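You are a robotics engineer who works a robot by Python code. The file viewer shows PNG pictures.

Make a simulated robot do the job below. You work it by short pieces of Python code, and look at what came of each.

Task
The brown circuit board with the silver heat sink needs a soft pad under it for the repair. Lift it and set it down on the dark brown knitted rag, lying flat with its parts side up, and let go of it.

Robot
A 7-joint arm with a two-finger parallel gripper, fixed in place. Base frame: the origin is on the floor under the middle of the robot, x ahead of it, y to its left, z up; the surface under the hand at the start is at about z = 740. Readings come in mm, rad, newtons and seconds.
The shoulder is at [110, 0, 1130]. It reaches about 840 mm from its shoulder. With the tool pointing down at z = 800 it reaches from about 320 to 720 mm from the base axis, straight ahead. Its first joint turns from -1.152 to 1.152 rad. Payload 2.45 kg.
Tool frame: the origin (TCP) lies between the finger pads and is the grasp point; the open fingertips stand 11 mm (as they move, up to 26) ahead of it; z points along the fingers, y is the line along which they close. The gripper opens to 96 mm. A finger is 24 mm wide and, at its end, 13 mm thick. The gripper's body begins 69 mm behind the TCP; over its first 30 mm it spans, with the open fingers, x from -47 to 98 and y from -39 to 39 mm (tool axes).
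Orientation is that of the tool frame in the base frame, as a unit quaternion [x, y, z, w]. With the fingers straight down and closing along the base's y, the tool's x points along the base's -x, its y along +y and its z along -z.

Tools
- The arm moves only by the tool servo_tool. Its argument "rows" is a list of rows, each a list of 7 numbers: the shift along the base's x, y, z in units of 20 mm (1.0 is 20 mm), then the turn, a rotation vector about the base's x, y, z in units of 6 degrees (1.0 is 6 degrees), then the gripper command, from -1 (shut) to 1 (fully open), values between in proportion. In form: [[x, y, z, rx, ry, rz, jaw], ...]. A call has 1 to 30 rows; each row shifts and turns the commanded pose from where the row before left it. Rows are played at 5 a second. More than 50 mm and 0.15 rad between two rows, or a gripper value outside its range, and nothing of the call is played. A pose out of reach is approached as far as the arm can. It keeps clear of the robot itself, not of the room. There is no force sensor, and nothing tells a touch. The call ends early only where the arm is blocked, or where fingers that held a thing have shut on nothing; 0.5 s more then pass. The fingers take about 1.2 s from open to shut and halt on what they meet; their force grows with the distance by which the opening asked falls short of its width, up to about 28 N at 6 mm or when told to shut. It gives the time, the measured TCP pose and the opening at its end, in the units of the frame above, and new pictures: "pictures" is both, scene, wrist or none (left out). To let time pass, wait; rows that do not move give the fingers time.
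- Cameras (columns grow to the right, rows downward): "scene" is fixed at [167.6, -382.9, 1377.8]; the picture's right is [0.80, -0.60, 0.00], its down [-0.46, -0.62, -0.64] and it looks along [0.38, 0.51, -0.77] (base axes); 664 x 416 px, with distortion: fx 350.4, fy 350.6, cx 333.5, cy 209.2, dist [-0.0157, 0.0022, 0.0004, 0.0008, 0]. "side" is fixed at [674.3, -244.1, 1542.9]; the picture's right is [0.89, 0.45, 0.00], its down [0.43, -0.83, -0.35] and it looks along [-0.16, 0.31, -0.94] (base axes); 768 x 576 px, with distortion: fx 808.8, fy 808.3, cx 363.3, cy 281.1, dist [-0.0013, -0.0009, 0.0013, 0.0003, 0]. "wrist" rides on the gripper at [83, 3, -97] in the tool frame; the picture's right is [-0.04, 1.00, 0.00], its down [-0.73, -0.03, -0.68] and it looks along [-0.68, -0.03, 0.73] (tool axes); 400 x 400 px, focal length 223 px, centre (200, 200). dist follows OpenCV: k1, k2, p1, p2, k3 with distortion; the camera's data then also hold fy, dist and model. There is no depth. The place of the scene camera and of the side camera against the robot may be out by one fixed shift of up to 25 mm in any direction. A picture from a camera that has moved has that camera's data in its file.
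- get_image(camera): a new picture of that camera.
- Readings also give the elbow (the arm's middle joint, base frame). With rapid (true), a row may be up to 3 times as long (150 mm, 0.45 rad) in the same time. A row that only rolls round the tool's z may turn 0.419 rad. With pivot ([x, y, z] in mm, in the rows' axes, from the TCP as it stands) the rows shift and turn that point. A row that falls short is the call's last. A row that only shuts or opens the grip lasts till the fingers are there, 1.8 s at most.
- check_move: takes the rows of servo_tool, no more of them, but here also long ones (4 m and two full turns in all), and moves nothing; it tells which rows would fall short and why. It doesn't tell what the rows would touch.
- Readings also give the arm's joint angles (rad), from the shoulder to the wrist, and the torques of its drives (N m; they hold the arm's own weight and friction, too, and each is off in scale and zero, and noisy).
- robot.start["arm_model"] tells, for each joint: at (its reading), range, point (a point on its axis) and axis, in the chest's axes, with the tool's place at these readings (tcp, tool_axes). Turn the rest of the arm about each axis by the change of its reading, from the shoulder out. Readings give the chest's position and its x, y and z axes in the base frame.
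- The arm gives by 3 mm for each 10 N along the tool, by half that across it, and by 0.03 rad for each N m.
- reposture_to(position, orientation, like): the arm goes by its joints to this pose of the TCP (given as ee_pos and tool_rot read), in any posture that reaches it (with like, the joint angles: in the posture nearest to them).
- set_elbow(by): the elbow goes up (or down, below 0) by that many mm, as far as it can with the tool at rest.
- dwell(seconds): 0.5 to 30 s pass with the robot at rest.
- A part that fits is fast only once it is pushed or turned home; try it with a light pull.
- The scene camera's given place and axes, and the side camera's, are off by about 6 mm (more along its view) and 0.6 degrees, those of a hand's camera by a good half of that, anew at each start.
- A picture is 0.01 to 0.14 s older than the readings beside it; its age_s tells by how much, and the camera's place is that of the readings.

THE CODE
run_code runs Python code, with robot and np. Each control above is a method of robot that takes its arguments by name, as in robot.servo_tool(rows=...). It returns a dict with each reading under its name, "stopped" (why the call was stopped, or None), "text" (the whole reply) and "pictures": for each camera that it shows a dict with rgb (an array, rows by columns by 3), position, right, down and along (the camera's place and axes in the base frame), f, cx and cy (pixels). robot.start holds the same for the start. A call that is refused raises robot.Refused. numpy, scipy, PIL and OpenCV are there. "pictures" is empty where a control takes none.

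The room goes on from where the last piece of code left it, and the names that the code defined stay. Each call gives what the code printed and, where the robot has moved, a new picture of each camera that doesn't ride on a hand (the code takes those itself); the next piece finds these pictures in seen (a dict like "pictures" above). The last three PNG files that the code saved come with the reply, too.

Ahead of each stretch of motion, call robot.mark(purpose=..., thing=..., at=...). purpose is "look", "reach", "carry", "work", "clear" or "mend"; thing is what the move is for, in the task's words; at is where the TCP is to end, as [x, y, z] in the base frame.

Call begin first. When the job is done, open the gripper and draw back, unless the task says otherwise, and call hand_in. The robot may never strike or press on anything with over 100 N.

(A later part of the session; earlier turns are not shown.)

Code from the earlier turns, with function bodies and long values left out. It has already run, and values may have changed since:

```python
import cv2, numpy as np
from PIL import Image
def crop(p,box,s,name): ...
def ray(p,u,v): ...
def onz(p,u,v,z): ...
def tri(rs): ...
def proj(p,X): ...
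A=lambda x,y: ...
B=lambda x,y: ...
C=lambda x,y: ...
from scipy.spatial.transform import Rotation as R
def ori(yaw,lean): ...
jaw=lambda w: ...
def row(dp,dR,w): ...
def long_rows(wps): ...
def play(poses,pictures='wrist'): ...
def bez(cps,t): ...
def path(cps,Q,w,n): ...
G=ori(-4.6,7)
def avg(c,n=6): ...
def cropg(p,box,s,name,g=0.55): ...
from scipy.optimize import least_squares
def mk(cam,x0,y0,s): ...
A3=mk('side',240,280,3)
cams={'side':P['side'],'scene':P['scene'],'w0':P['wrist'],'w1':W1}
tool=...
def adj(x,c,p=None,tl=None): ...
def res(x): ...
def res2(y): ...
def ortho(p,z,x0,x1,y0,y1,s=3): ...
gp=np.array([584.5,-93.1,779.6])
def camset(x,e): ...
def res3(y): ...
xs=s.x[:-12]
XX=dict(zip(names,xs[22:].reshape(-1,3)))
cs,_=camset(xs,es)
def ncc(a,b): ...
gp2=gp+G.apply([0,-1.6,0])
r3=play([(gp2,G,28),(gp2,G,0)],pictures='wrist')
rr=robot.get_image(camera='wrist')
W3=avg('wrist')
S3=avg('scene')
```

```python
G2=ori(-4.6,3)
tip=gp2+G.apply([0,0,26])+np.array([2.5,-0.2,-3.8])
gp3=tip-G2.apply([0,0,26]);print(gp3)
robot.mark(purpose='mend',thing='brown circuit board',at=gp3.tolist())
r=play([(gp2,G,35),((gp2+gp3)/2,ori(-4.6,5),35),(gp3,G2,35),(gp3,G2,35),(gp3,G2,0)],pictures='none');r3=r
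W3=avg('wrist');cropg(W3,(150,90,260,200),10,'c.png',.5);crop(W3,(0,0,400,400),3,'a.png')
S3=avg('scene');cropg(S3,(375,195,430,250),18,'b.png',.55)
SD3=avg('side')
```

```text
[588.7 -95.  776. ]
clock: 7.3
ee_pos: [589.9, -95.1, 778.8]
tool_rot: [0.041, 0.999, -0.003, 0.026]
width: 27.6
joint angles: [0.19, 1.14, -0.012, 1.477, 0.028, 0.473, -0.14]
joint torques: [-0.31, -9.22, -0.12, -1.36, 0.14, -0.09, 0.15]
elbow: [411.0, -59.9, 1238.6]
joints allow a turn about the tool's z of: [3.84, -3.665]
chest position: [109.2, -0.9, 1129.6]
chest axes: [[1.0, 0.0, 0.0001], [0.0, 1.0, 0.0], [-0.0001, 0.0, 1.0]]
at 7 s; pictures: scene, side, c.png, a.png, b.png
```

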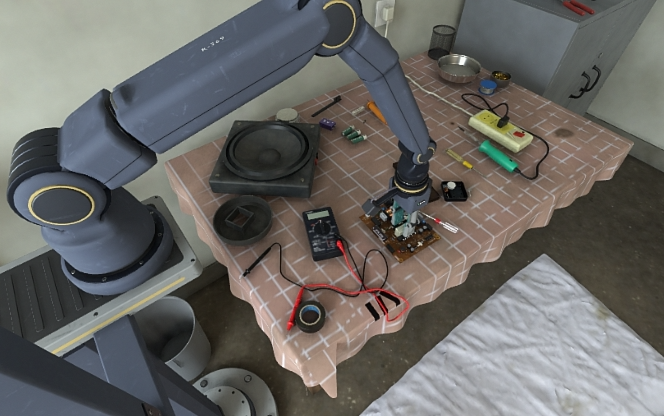

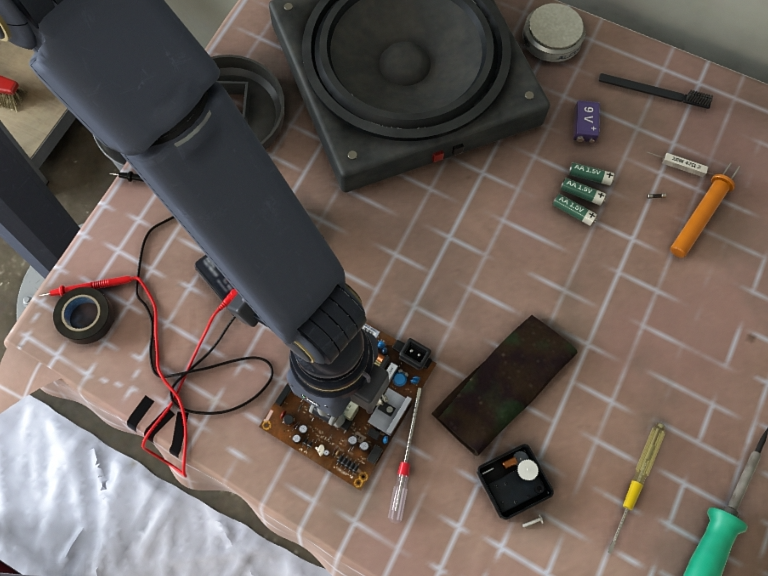

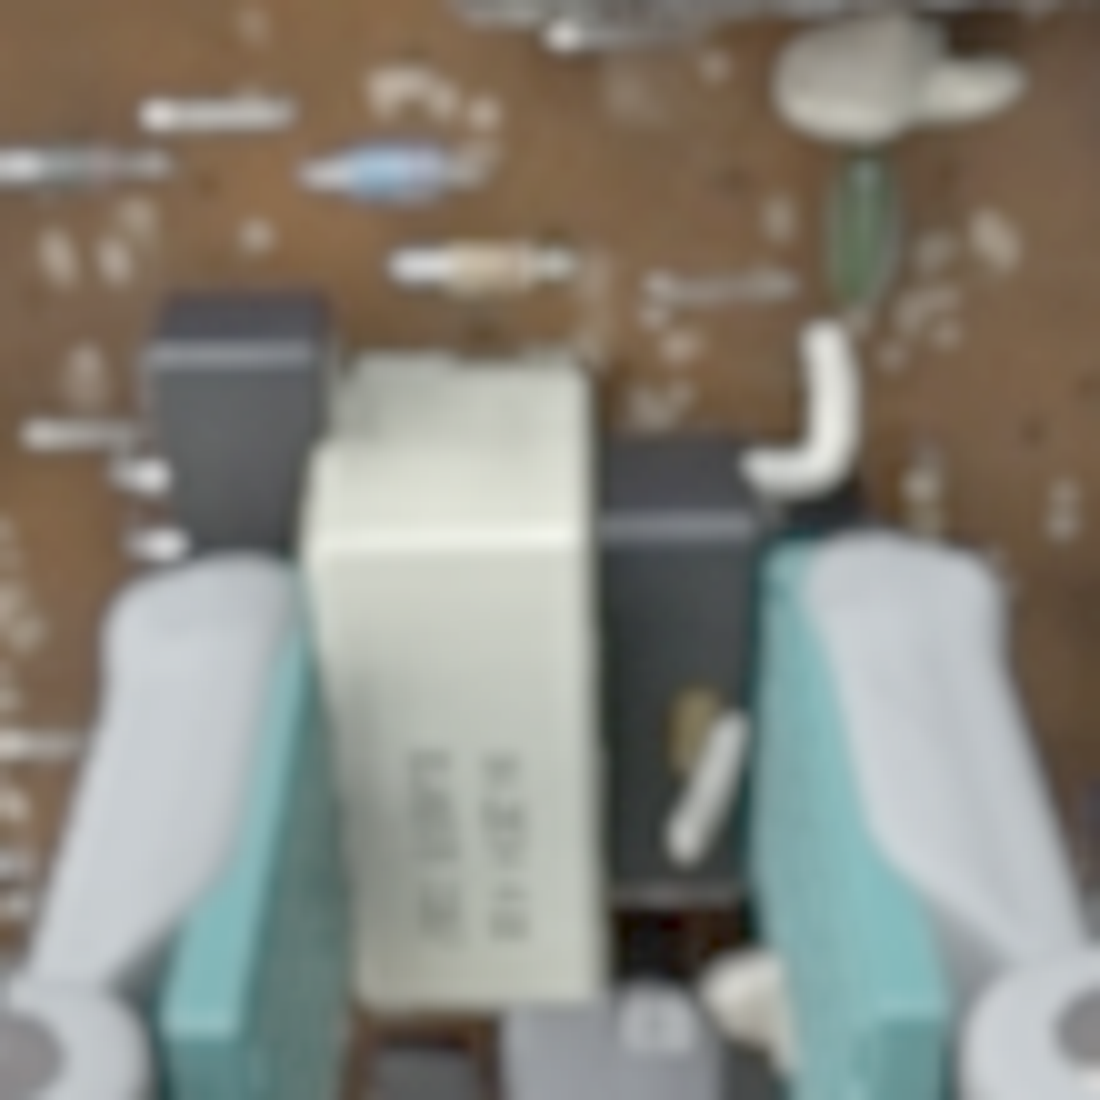

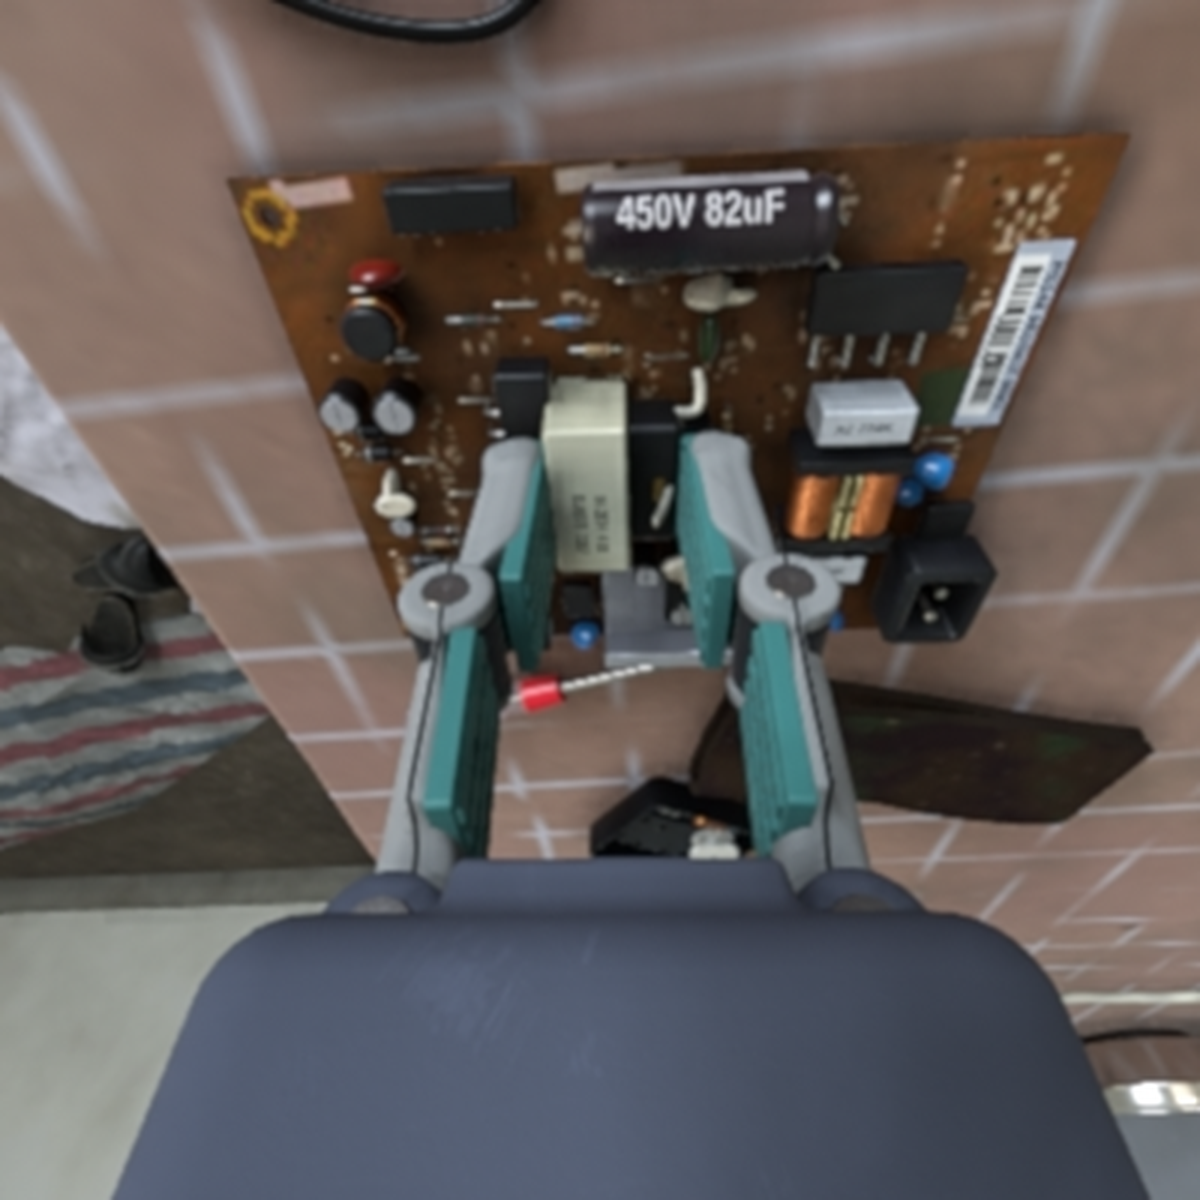

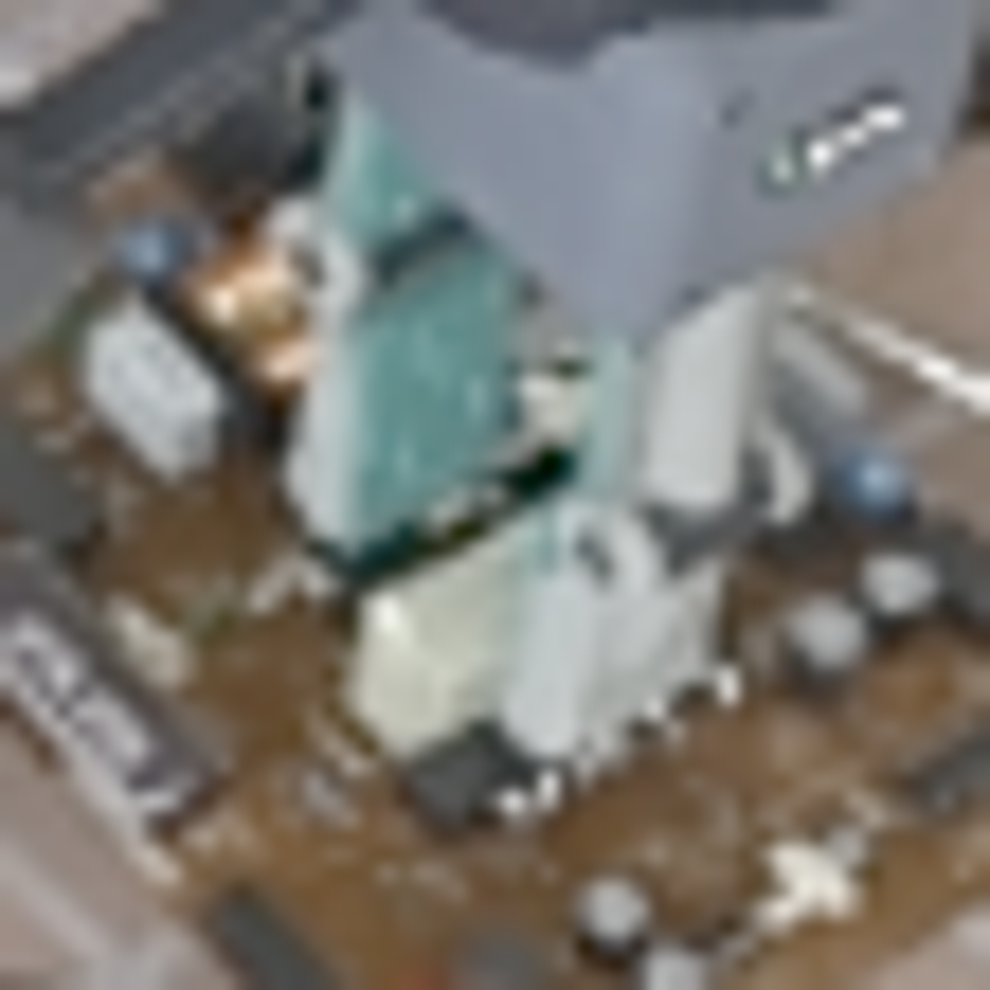

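```python
robot.mark(purpose='carry',thing='brown circuit board',at=[723,7,787])
up=gp3+np.array([0,2,33])
r4=play(path([gp3+[0,0,12],up],G2,0,6),pictures='none')
W4=avg('wrist');crop(W4,(0,0,400,400),3,'c.png')
S4=avg('scene');cropg(S4,(345,150,475,270),8,'b.png',.7)
```

```text
clock: 8.8
ee_pos: [589.0, -94.8, 807.6]
tool_rot: [0.04, 0.999, -0.004, 0.025]
width: 27.6
joint angles: [0.187, 1.065, -0.014, 1.517, 0.028, 0.51, -0.136]
joint torques: [-0.5, -14.24, -0.06, -2.36, 0.06, 0.04, 0.11]
elbow: [400.6, -53.4, 1260.6]
joints allow a turn about the tool's z of: [3.84, -3.665]
chest position: [109.3, -0.9, 1129.6]
chest axes: [[1.0, 0.0, 0.0], [0.0, 1.0, 0.0], [0.0, 0.0, 1.0]]
at 9 s; pictures: scene, side, c.png, b.png
```

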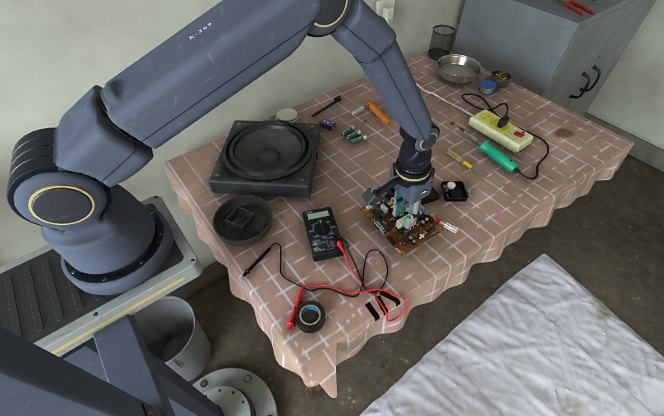

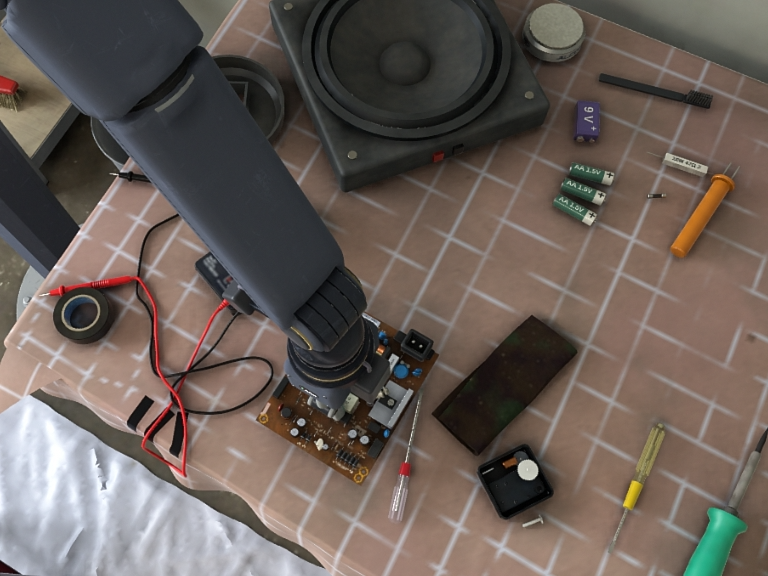

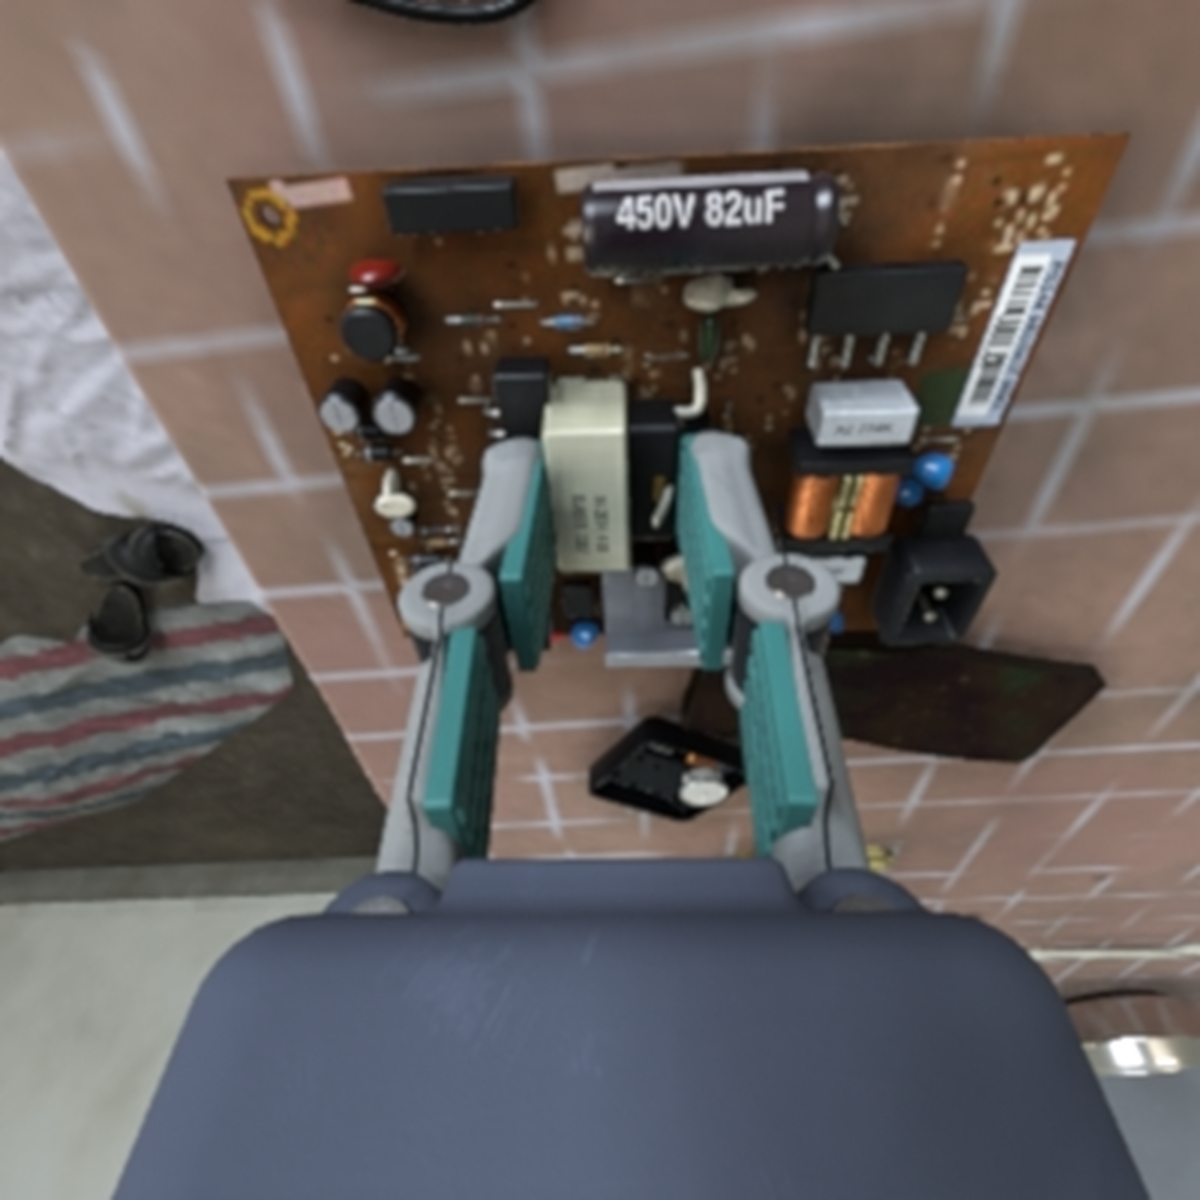

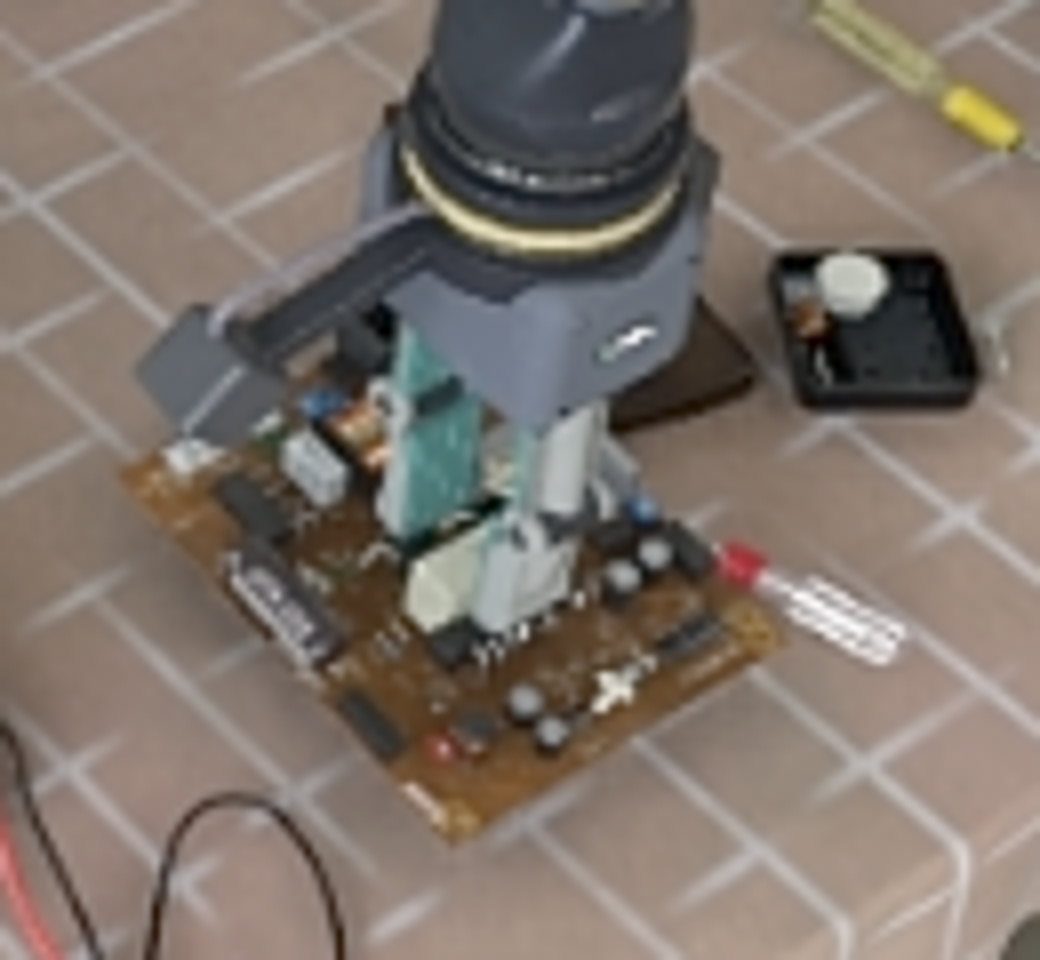

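```python
tool['w4']=(np.array(r4['ee_pos']),R.from_quat(r4['tool_rot']));cams['w4']=W4;c4=adj(xs,'w4')
F3=lambda x,y:((x+.5)/3-.5,(y+.5)/3-.5)
ob4={'b_nl':F3(1130,133),'b_nr':F3(228,179),'ring':F3(269,215),'cap1':F3(341,414),'cap2':F3(394,415),'blue1':F3(584,634),'blue2':F3(934,470),'lab1':F3(1076,239),'lab2':F3(997,425)}
Bc=(XX['b_nl']+XX['b_fr'])/2
mv=lambda q,X: Bc+q[:3]+R.from_rotvec(q[3:]).apply(X-Bc)
q=least_squares(lambda q:np.concatenate([proj(c4,mv(q,XX[k]))-v for k,v in ob4.items()]),[0,0,29,0,0,0]).x
print(q[:3],np.degrees(q[3:]))
corn=np.array([mv(q,X) for X in (XX['b_nl'],XX['b_nr'],XX['b_fr'],XX['b_nl']+XX['b_fr']-XX['b_nr'])]);print([proj(cs['side'],c) for c in corn])
off=corn-tool['w4'][0];print('centre off',off.mean(0))
rag=np.array([onz(cs['side'],*A3(*k)[1:],743) for k in((577,403),(712,526),(1012,213),(876,105))]);rc=rag.mean(0);print('rag',rc)
u=np.array([.323,.946,0]);v=np.array([.946,-.323,0])
yaw=-36;Rz=R.from_euler('z',yaw+4.6,degrees=True)
bc=rc+13*u-4.5*v
tcp=bc-Rz.apply(off.mean(0));print('tcp',tcp)
im,tp=ortho(cs['side'],746,600,850,-150,150,s=3)
fp=tcp+Rz.apply(off)
cv2.polylines(im,[np.array([tp(c) for c in fp])],True,(255,255,0),2);cv2.circle(im,tp(bc),5,(255,255,0),-1);cv2.circle(im,tp(tcp),5,(0,255,255),-1)
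Image.fromarray(im).save('a.png')
H=ori(yaw,3)
print(robot.check_move(rows=long_rows([((tcp[0],tcp[1],810),H,0),((tcp[0],tcp[1],783),H,0)]))['text'])
```

```text
[-0.4 -3.6 29. ] [-0.3  0.2 -0.4]
[array([337.3, 292.7]), array([254.7, 415.3]), array([359.7, 481.7]), array([438.4, 352.1])]
centre off [  4.3  10.9 -38.3]
rag [733.6  -4.8 743. ]
tcp [724.2   1.9 781.3]
every row is in reach
at 9 s; pictures: scene, side, a.png
```

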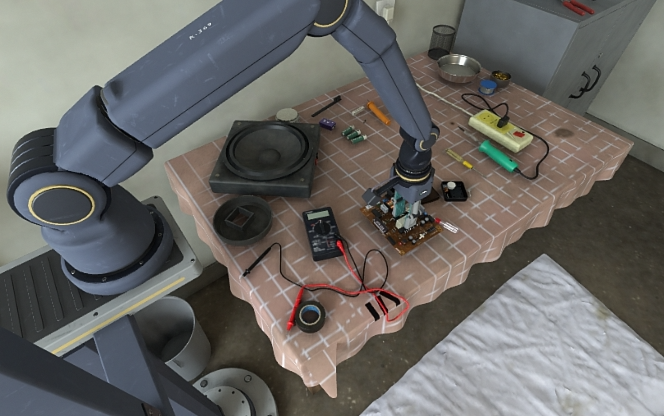

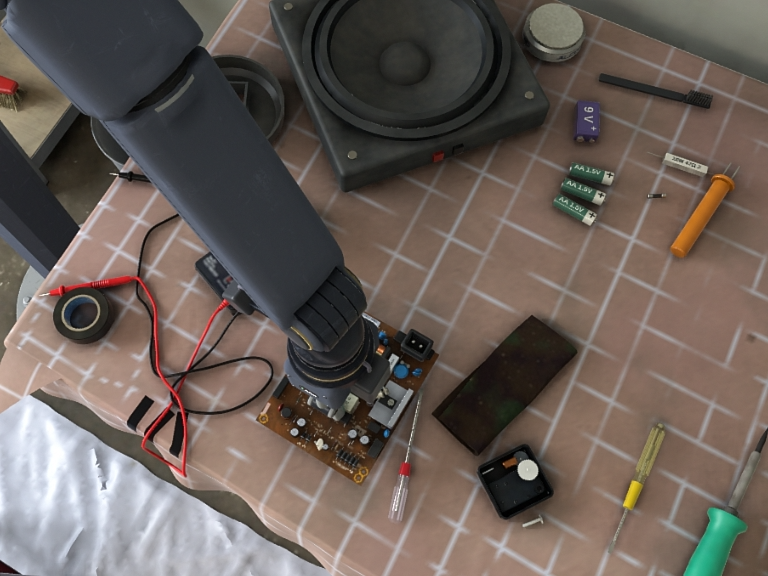

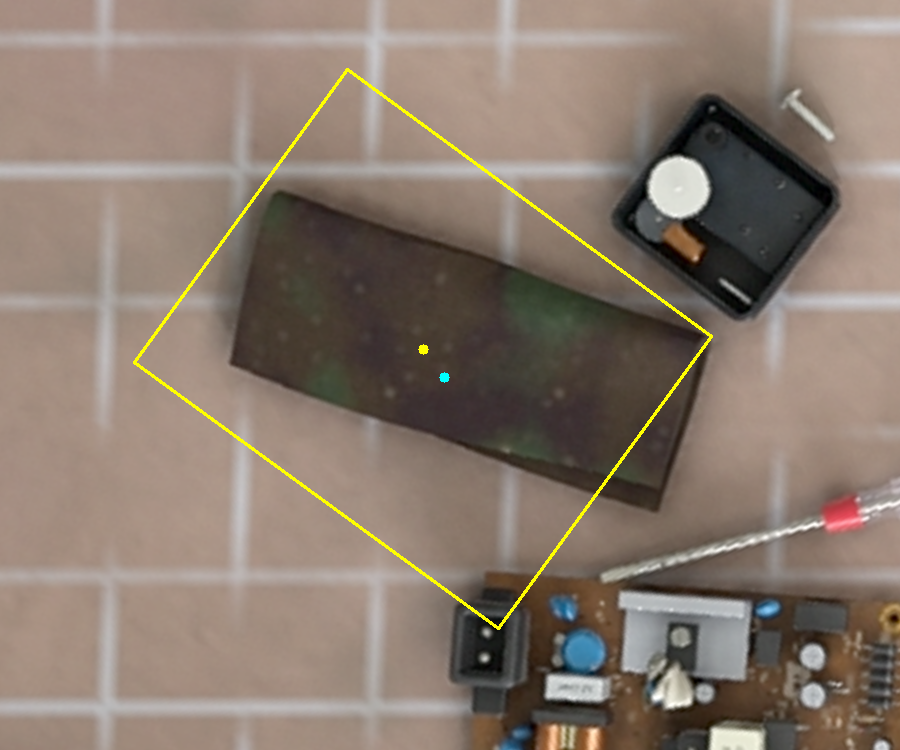

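```python
pl=np.array([724.,3.,797.])
robot.mark(purpose='carry',thing='brown circuit board',at=[724,3,788])
r5=play(path([(610,-60,824),(720,5,828),pl],H,0,14),pictures='none')
W5=avg('wrist');crop(W5,(0,0,400,400),3,'c.png')
S5=avg('scene');cropg(S5,(360,125,480,225),9,'b.png',.7)
SD5=avg('side');cropg(SD5,(390,270,630,530),4,'a.png',.7)
```

```text
clock: 11.9
ee_pos: [724.5, 3.4, 795.6]
tool_rot: [0.307, 0.951, -0.01, 0.025]
width: 27.6
joint angles: [-0.059, 1.538, -0.187, 0.475, 0.169, 1.094, 0.606]
joint torques: [-0.27, -16.63, -1.35, -3.64, 0.04, 0.02, 0.06]
elbow: [431.5, 15.5, 1114.8]
joints allow a turn about the tool's z of: [2.443, -3.665]
chest position: [109.3, -0.9, 1129.6]
chest axes: [[1.0, 0.0, 0.0], [0.0, 1.0, 0.0], [0.0, 0.0, 1.0]]
at 12 s; pictures: scene, side, c.png, b.png, a.png
```

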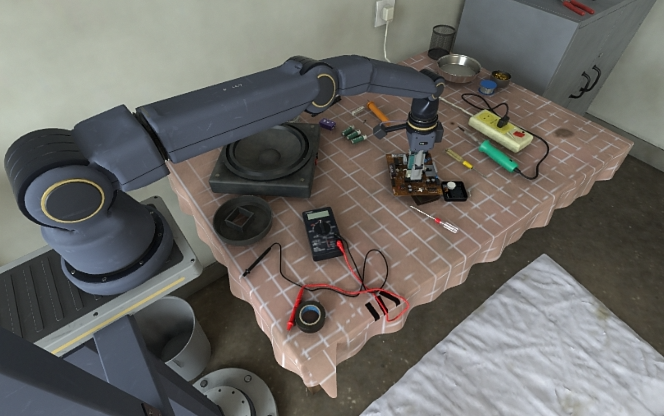

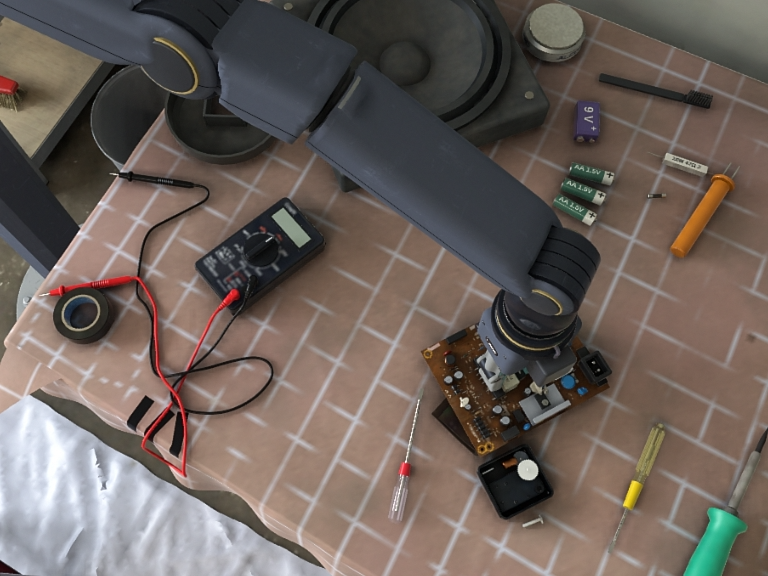

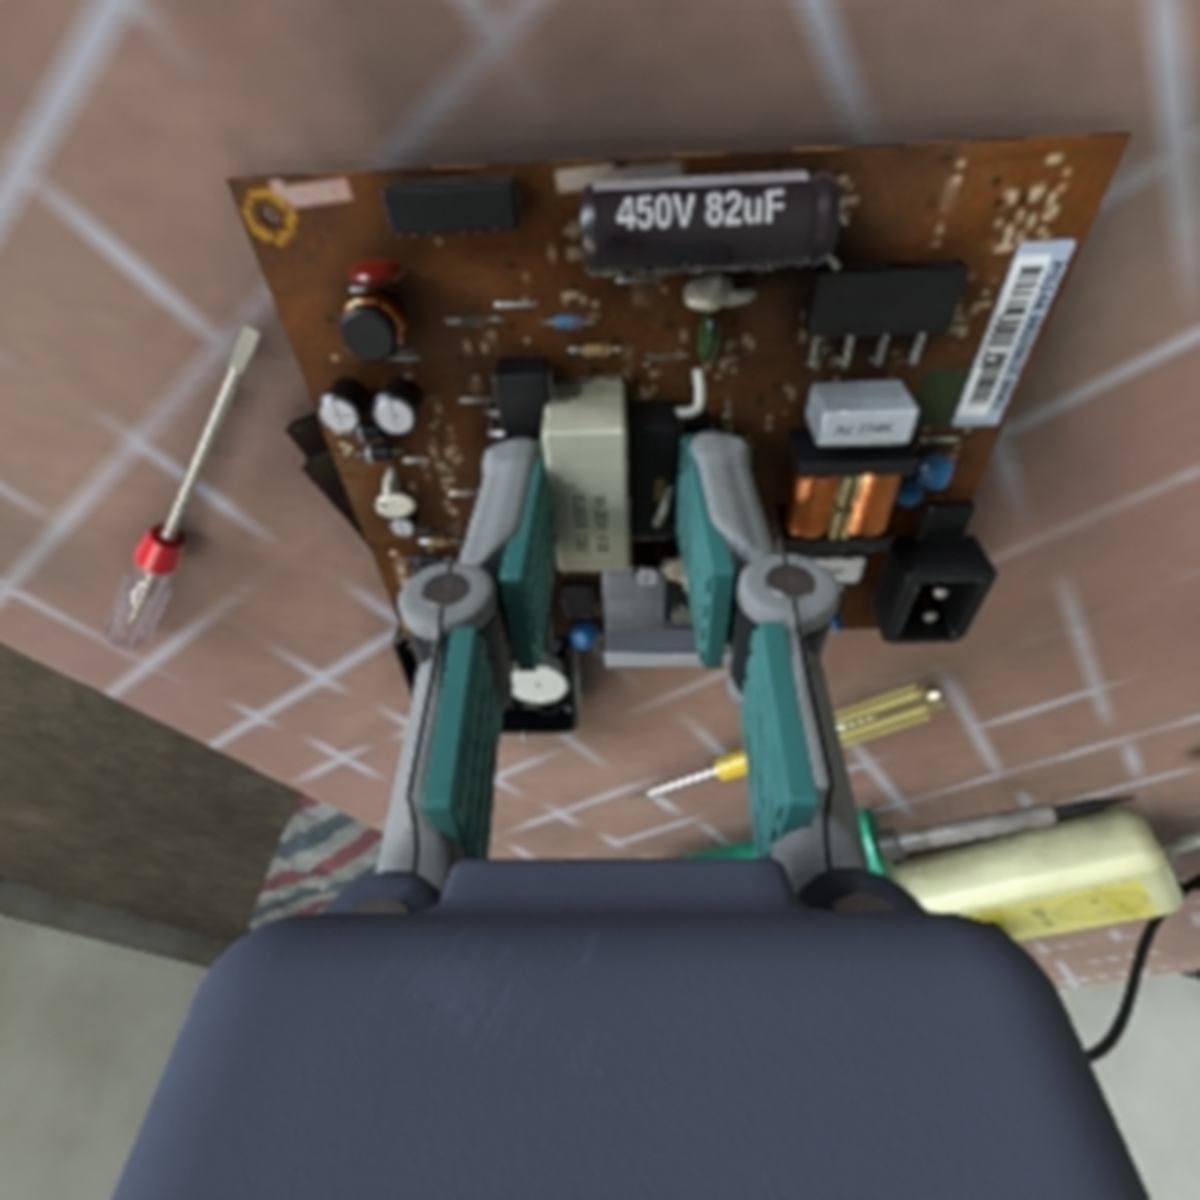

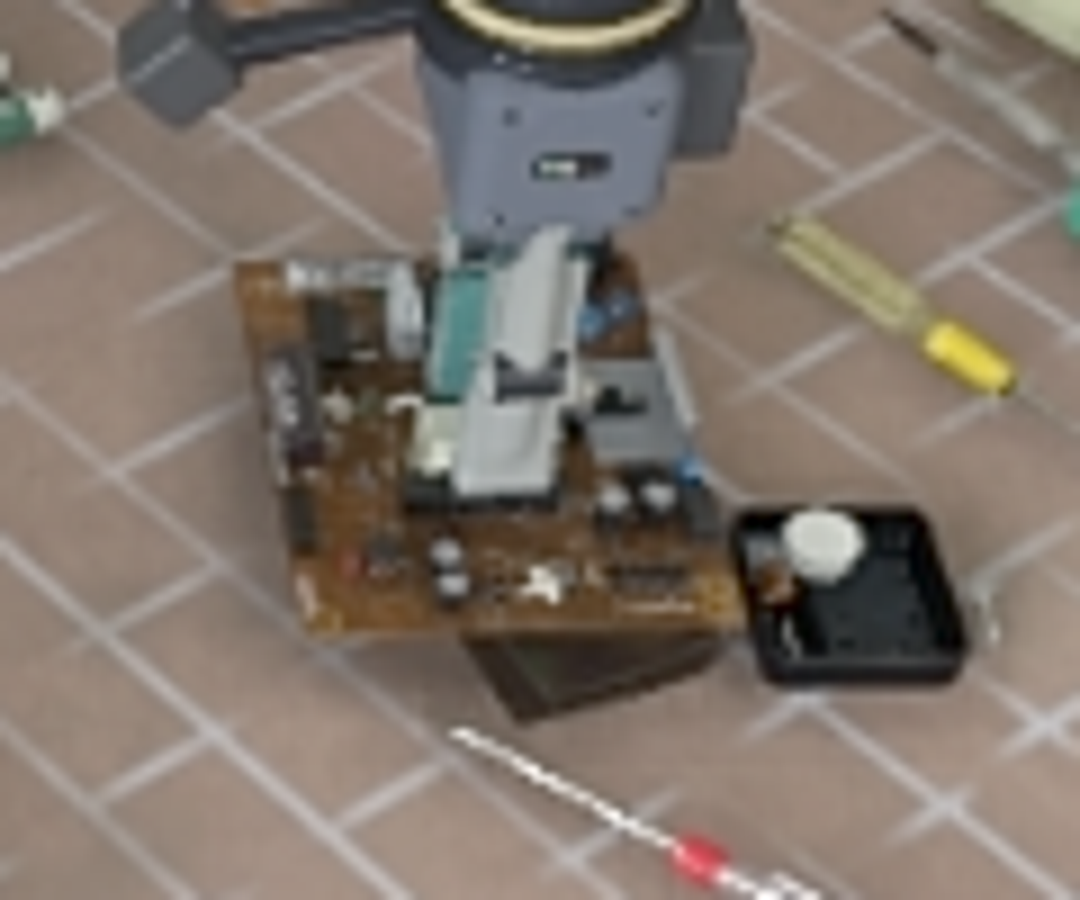

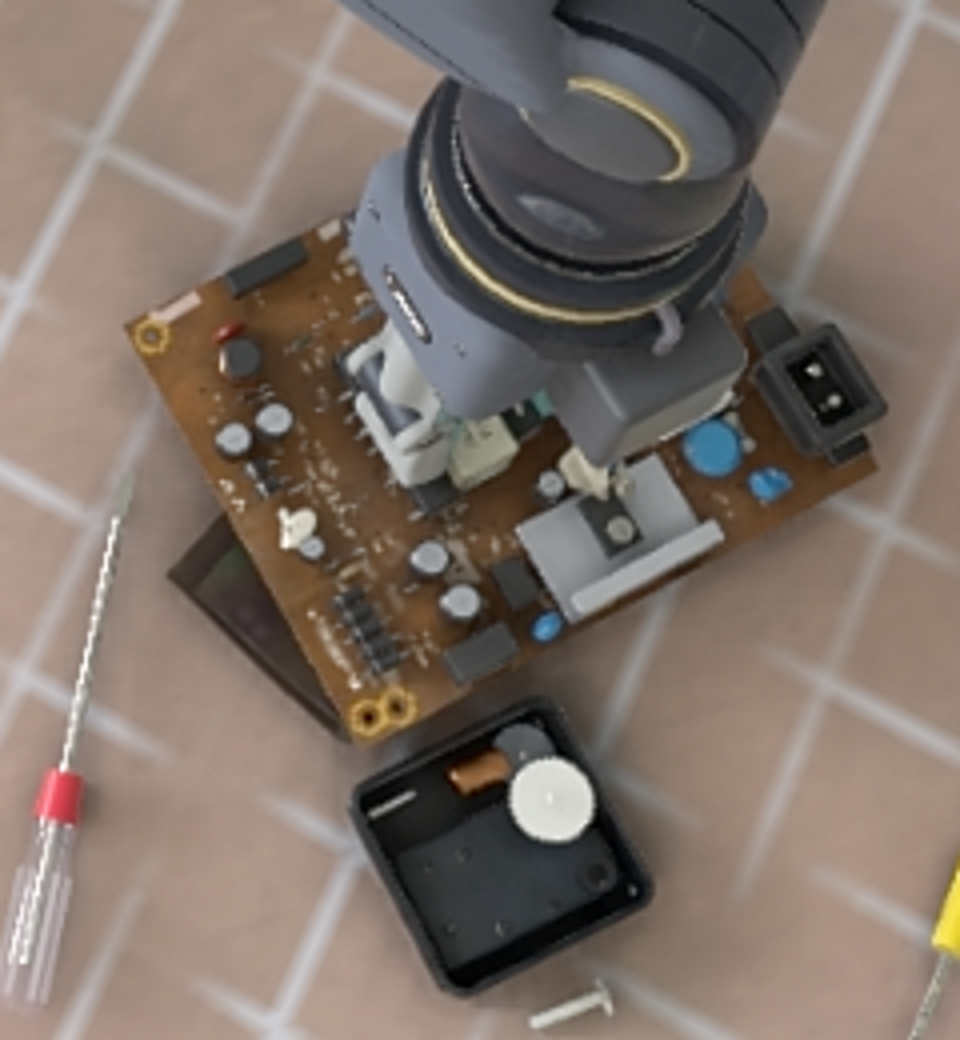

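```python
dn=np.array([724.,3.,787.])
r6=play(path([dn],H,0,4),pictures='none')
W6=avg('wrist');crop(W6,(0,0,400,400),3,'c.png')
S6=avg('scene');cropg(S6,(360,125,480,225),9,'b.png',.7)
```

```text
clock: 13.0
ee_pos: [724.0, 2.4, 787.7]
tool_rot: [0.306, 0.952, -0.011, 0.025]
width: 27.6
joint angles: [-0.056, 1.574, -0.187, 0.428, 0.168, 1.105, 0.613]
joint torques: [-0.34, -15.65, -1.3, -2.81, -0.13, -0.16, 0.08]
elbow: [431.3, 12.6, 1103.9]
joints allow a turn about the tool's z of: [2.443, -3.665]
chest position: [109.3, -0.9, 1129.6]
chest axes: [[1.0, 0.0, 0.0], [0.0, 1.0, 0.0], [0.0, 0.0, 1.0]]
at 13 s; pictures: scene, side, c.png, b.png
```

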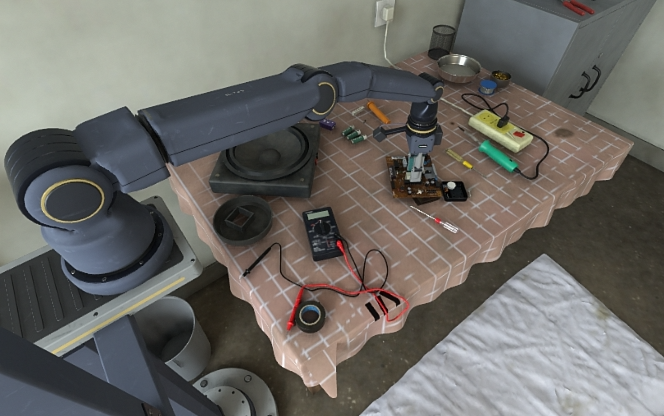

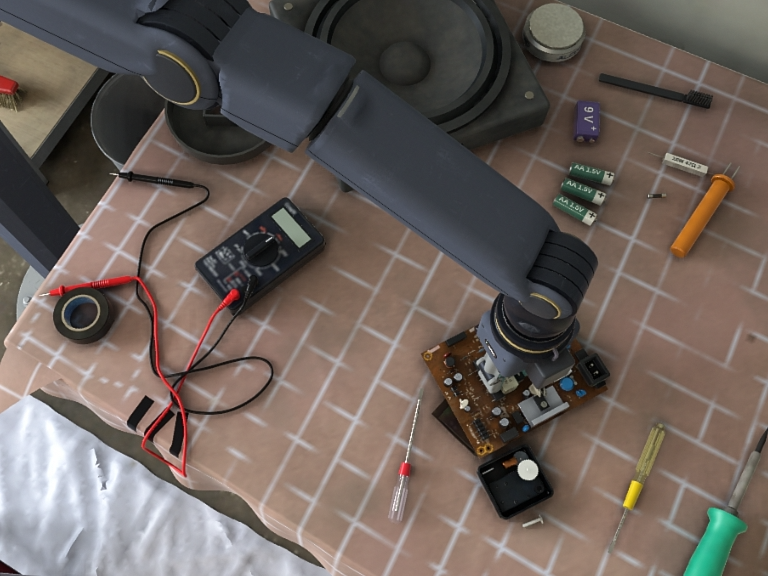

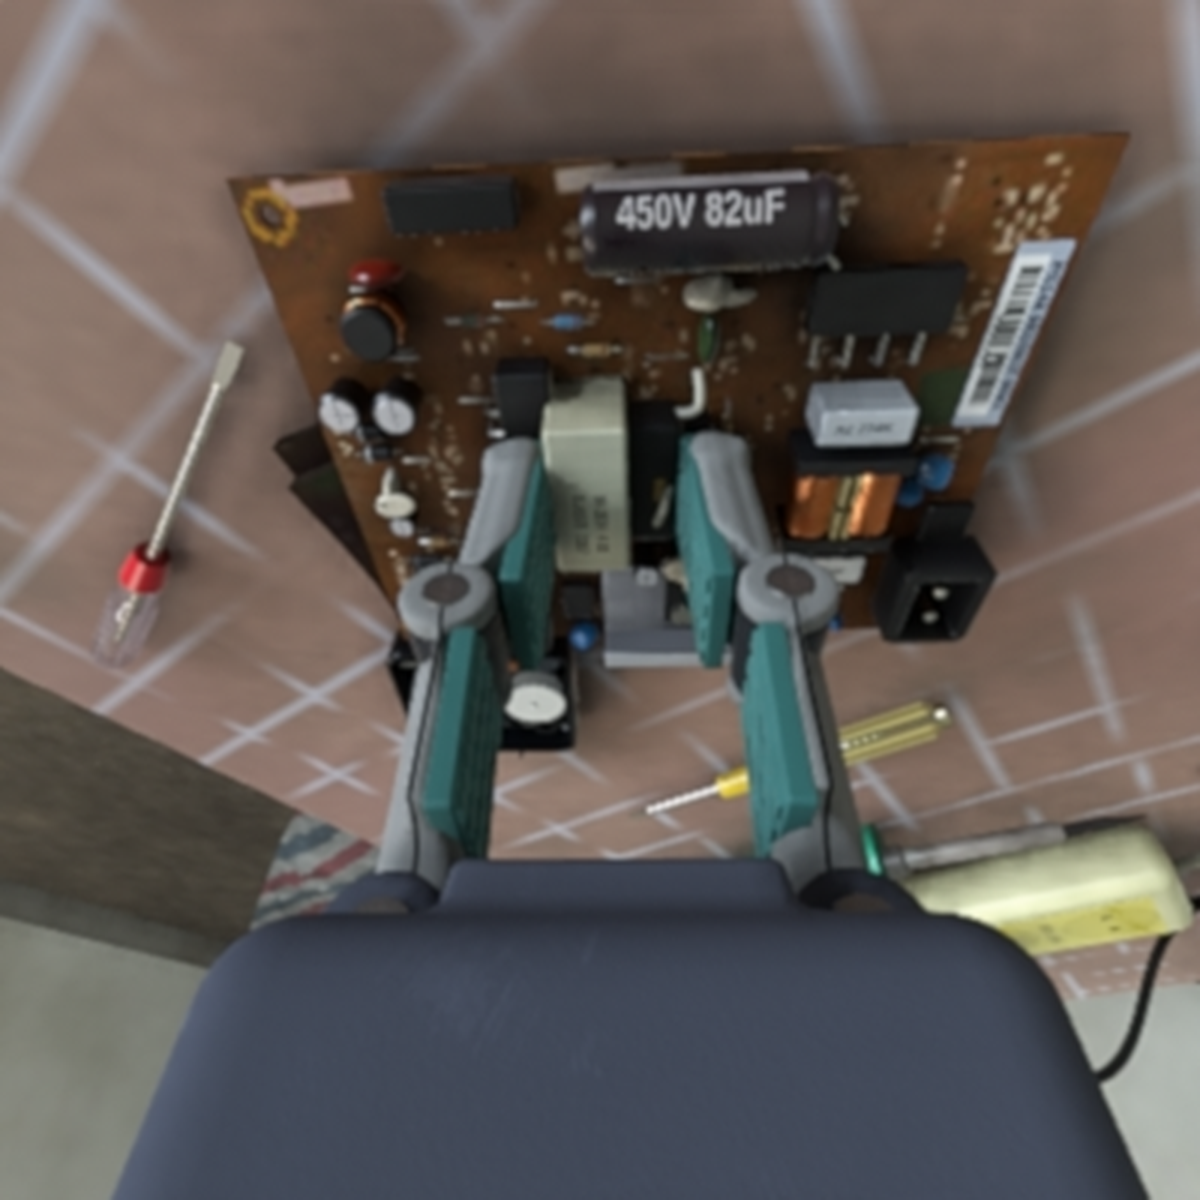

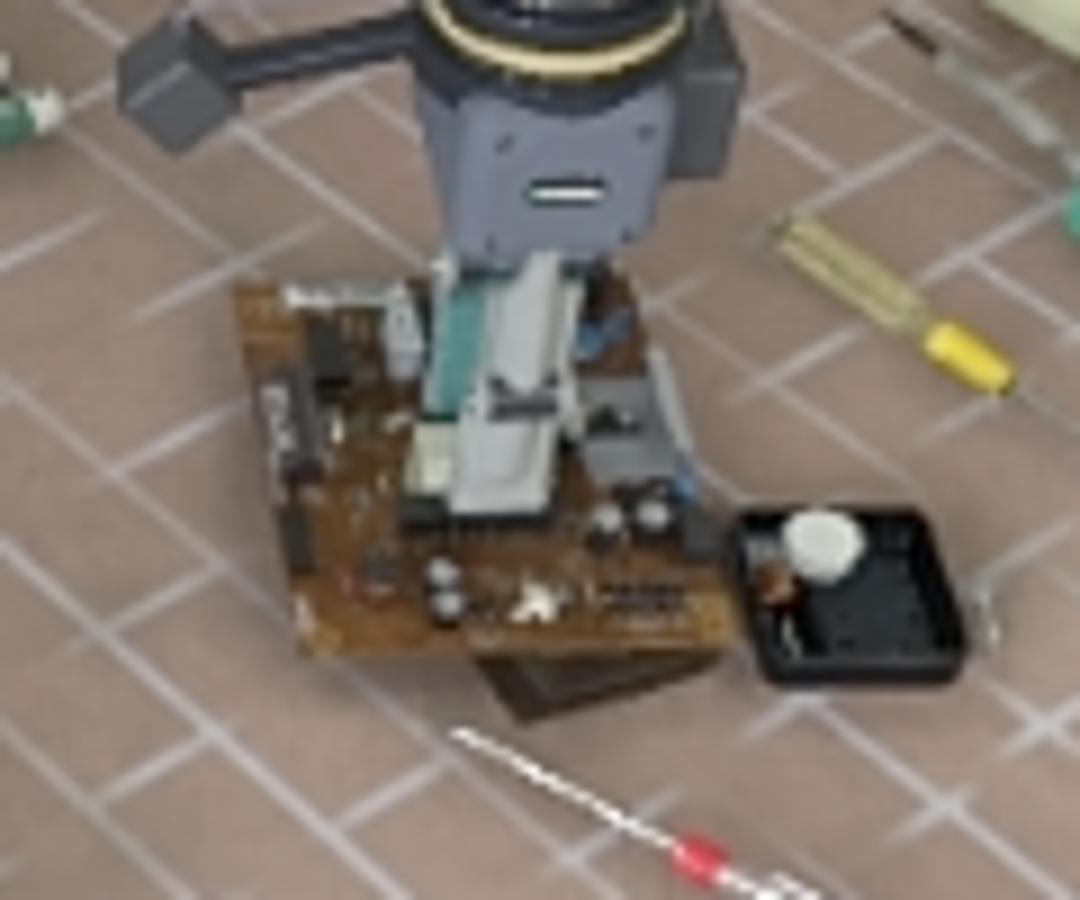

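```python
dn2=dn-[0,0,1.5]
out=np.array([615.,15.,930.])
robot.mark(purpose='clear',thing='brown circuit board',at=out.tolist())
r7=play([(dn2,H,0),(dn2,H,48)],pictures='wrist')
crop(r7['pictures']['wrist'],(0,0,400,400),2,'d.png')
if r7['width']>40:
    r8=play(path([(724,3,870),(700,6,905),out],H,70,10),pictures='none')
W8=avg('wrist');crop(W8,(0,0,400,400),3,'c.png')
S8=avg('scene');cropg(S8,(360,125,480,225),9,'b.png',.7)
SD8=avg('side');cropg(SD8,(390,270,630,530),4,'a.png',.7)
```

```text
clock: 14.0
ee_pos: [724.3, 2.8, 785.7]
tool_rot: [0.306, 0.951, -0.012, 0.025]
width: 48.3
joint angles: [-0.056, 1.581, -0.188, 0.419, 0.166, 1.107, 0.614]
joint torques: [-0.15, -16.01, -0.77, -3.08, -0.02, -0.04, 0.01]
elbow: [431.9, 15.4, 1099.0]
joints allow a turn about the tool's z of: [2.443, -3.665]
chest position: [109.3, -0.9, 1129.6]
chest axes: [[1.0, 0.0, 0.0], [0.0, 1.0, 0.0], [0.0, 0.0, 1.0]]
clock: 16.4
ee_pos: [615.4, 15.5, 929.5]
tool_rot: [0.31, 0.95, -0.007, 0.03]
width: 68.1
joint angles: [-0.171, 0.836, -0.194, 1.485, 0.155, 0.787, 0.567]
joint torques: [0.07, -12.22, -1.35, -2.92, -0.04, 0.03, 0.06]
elbow: [367.5, 38.7, 1323.8]
joints allow a turn about the tool's z of: [2.967, -4.363]
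chest position: [109.3, -0.9, 1129.6]
chest axes: [[1.0, 0.0, 0.0], [0.0, 1.0, 0.0], [0.0, 0.0, 1.0]]
at 16 s; pictures: scene, side, c.png, b.png, a.png
```

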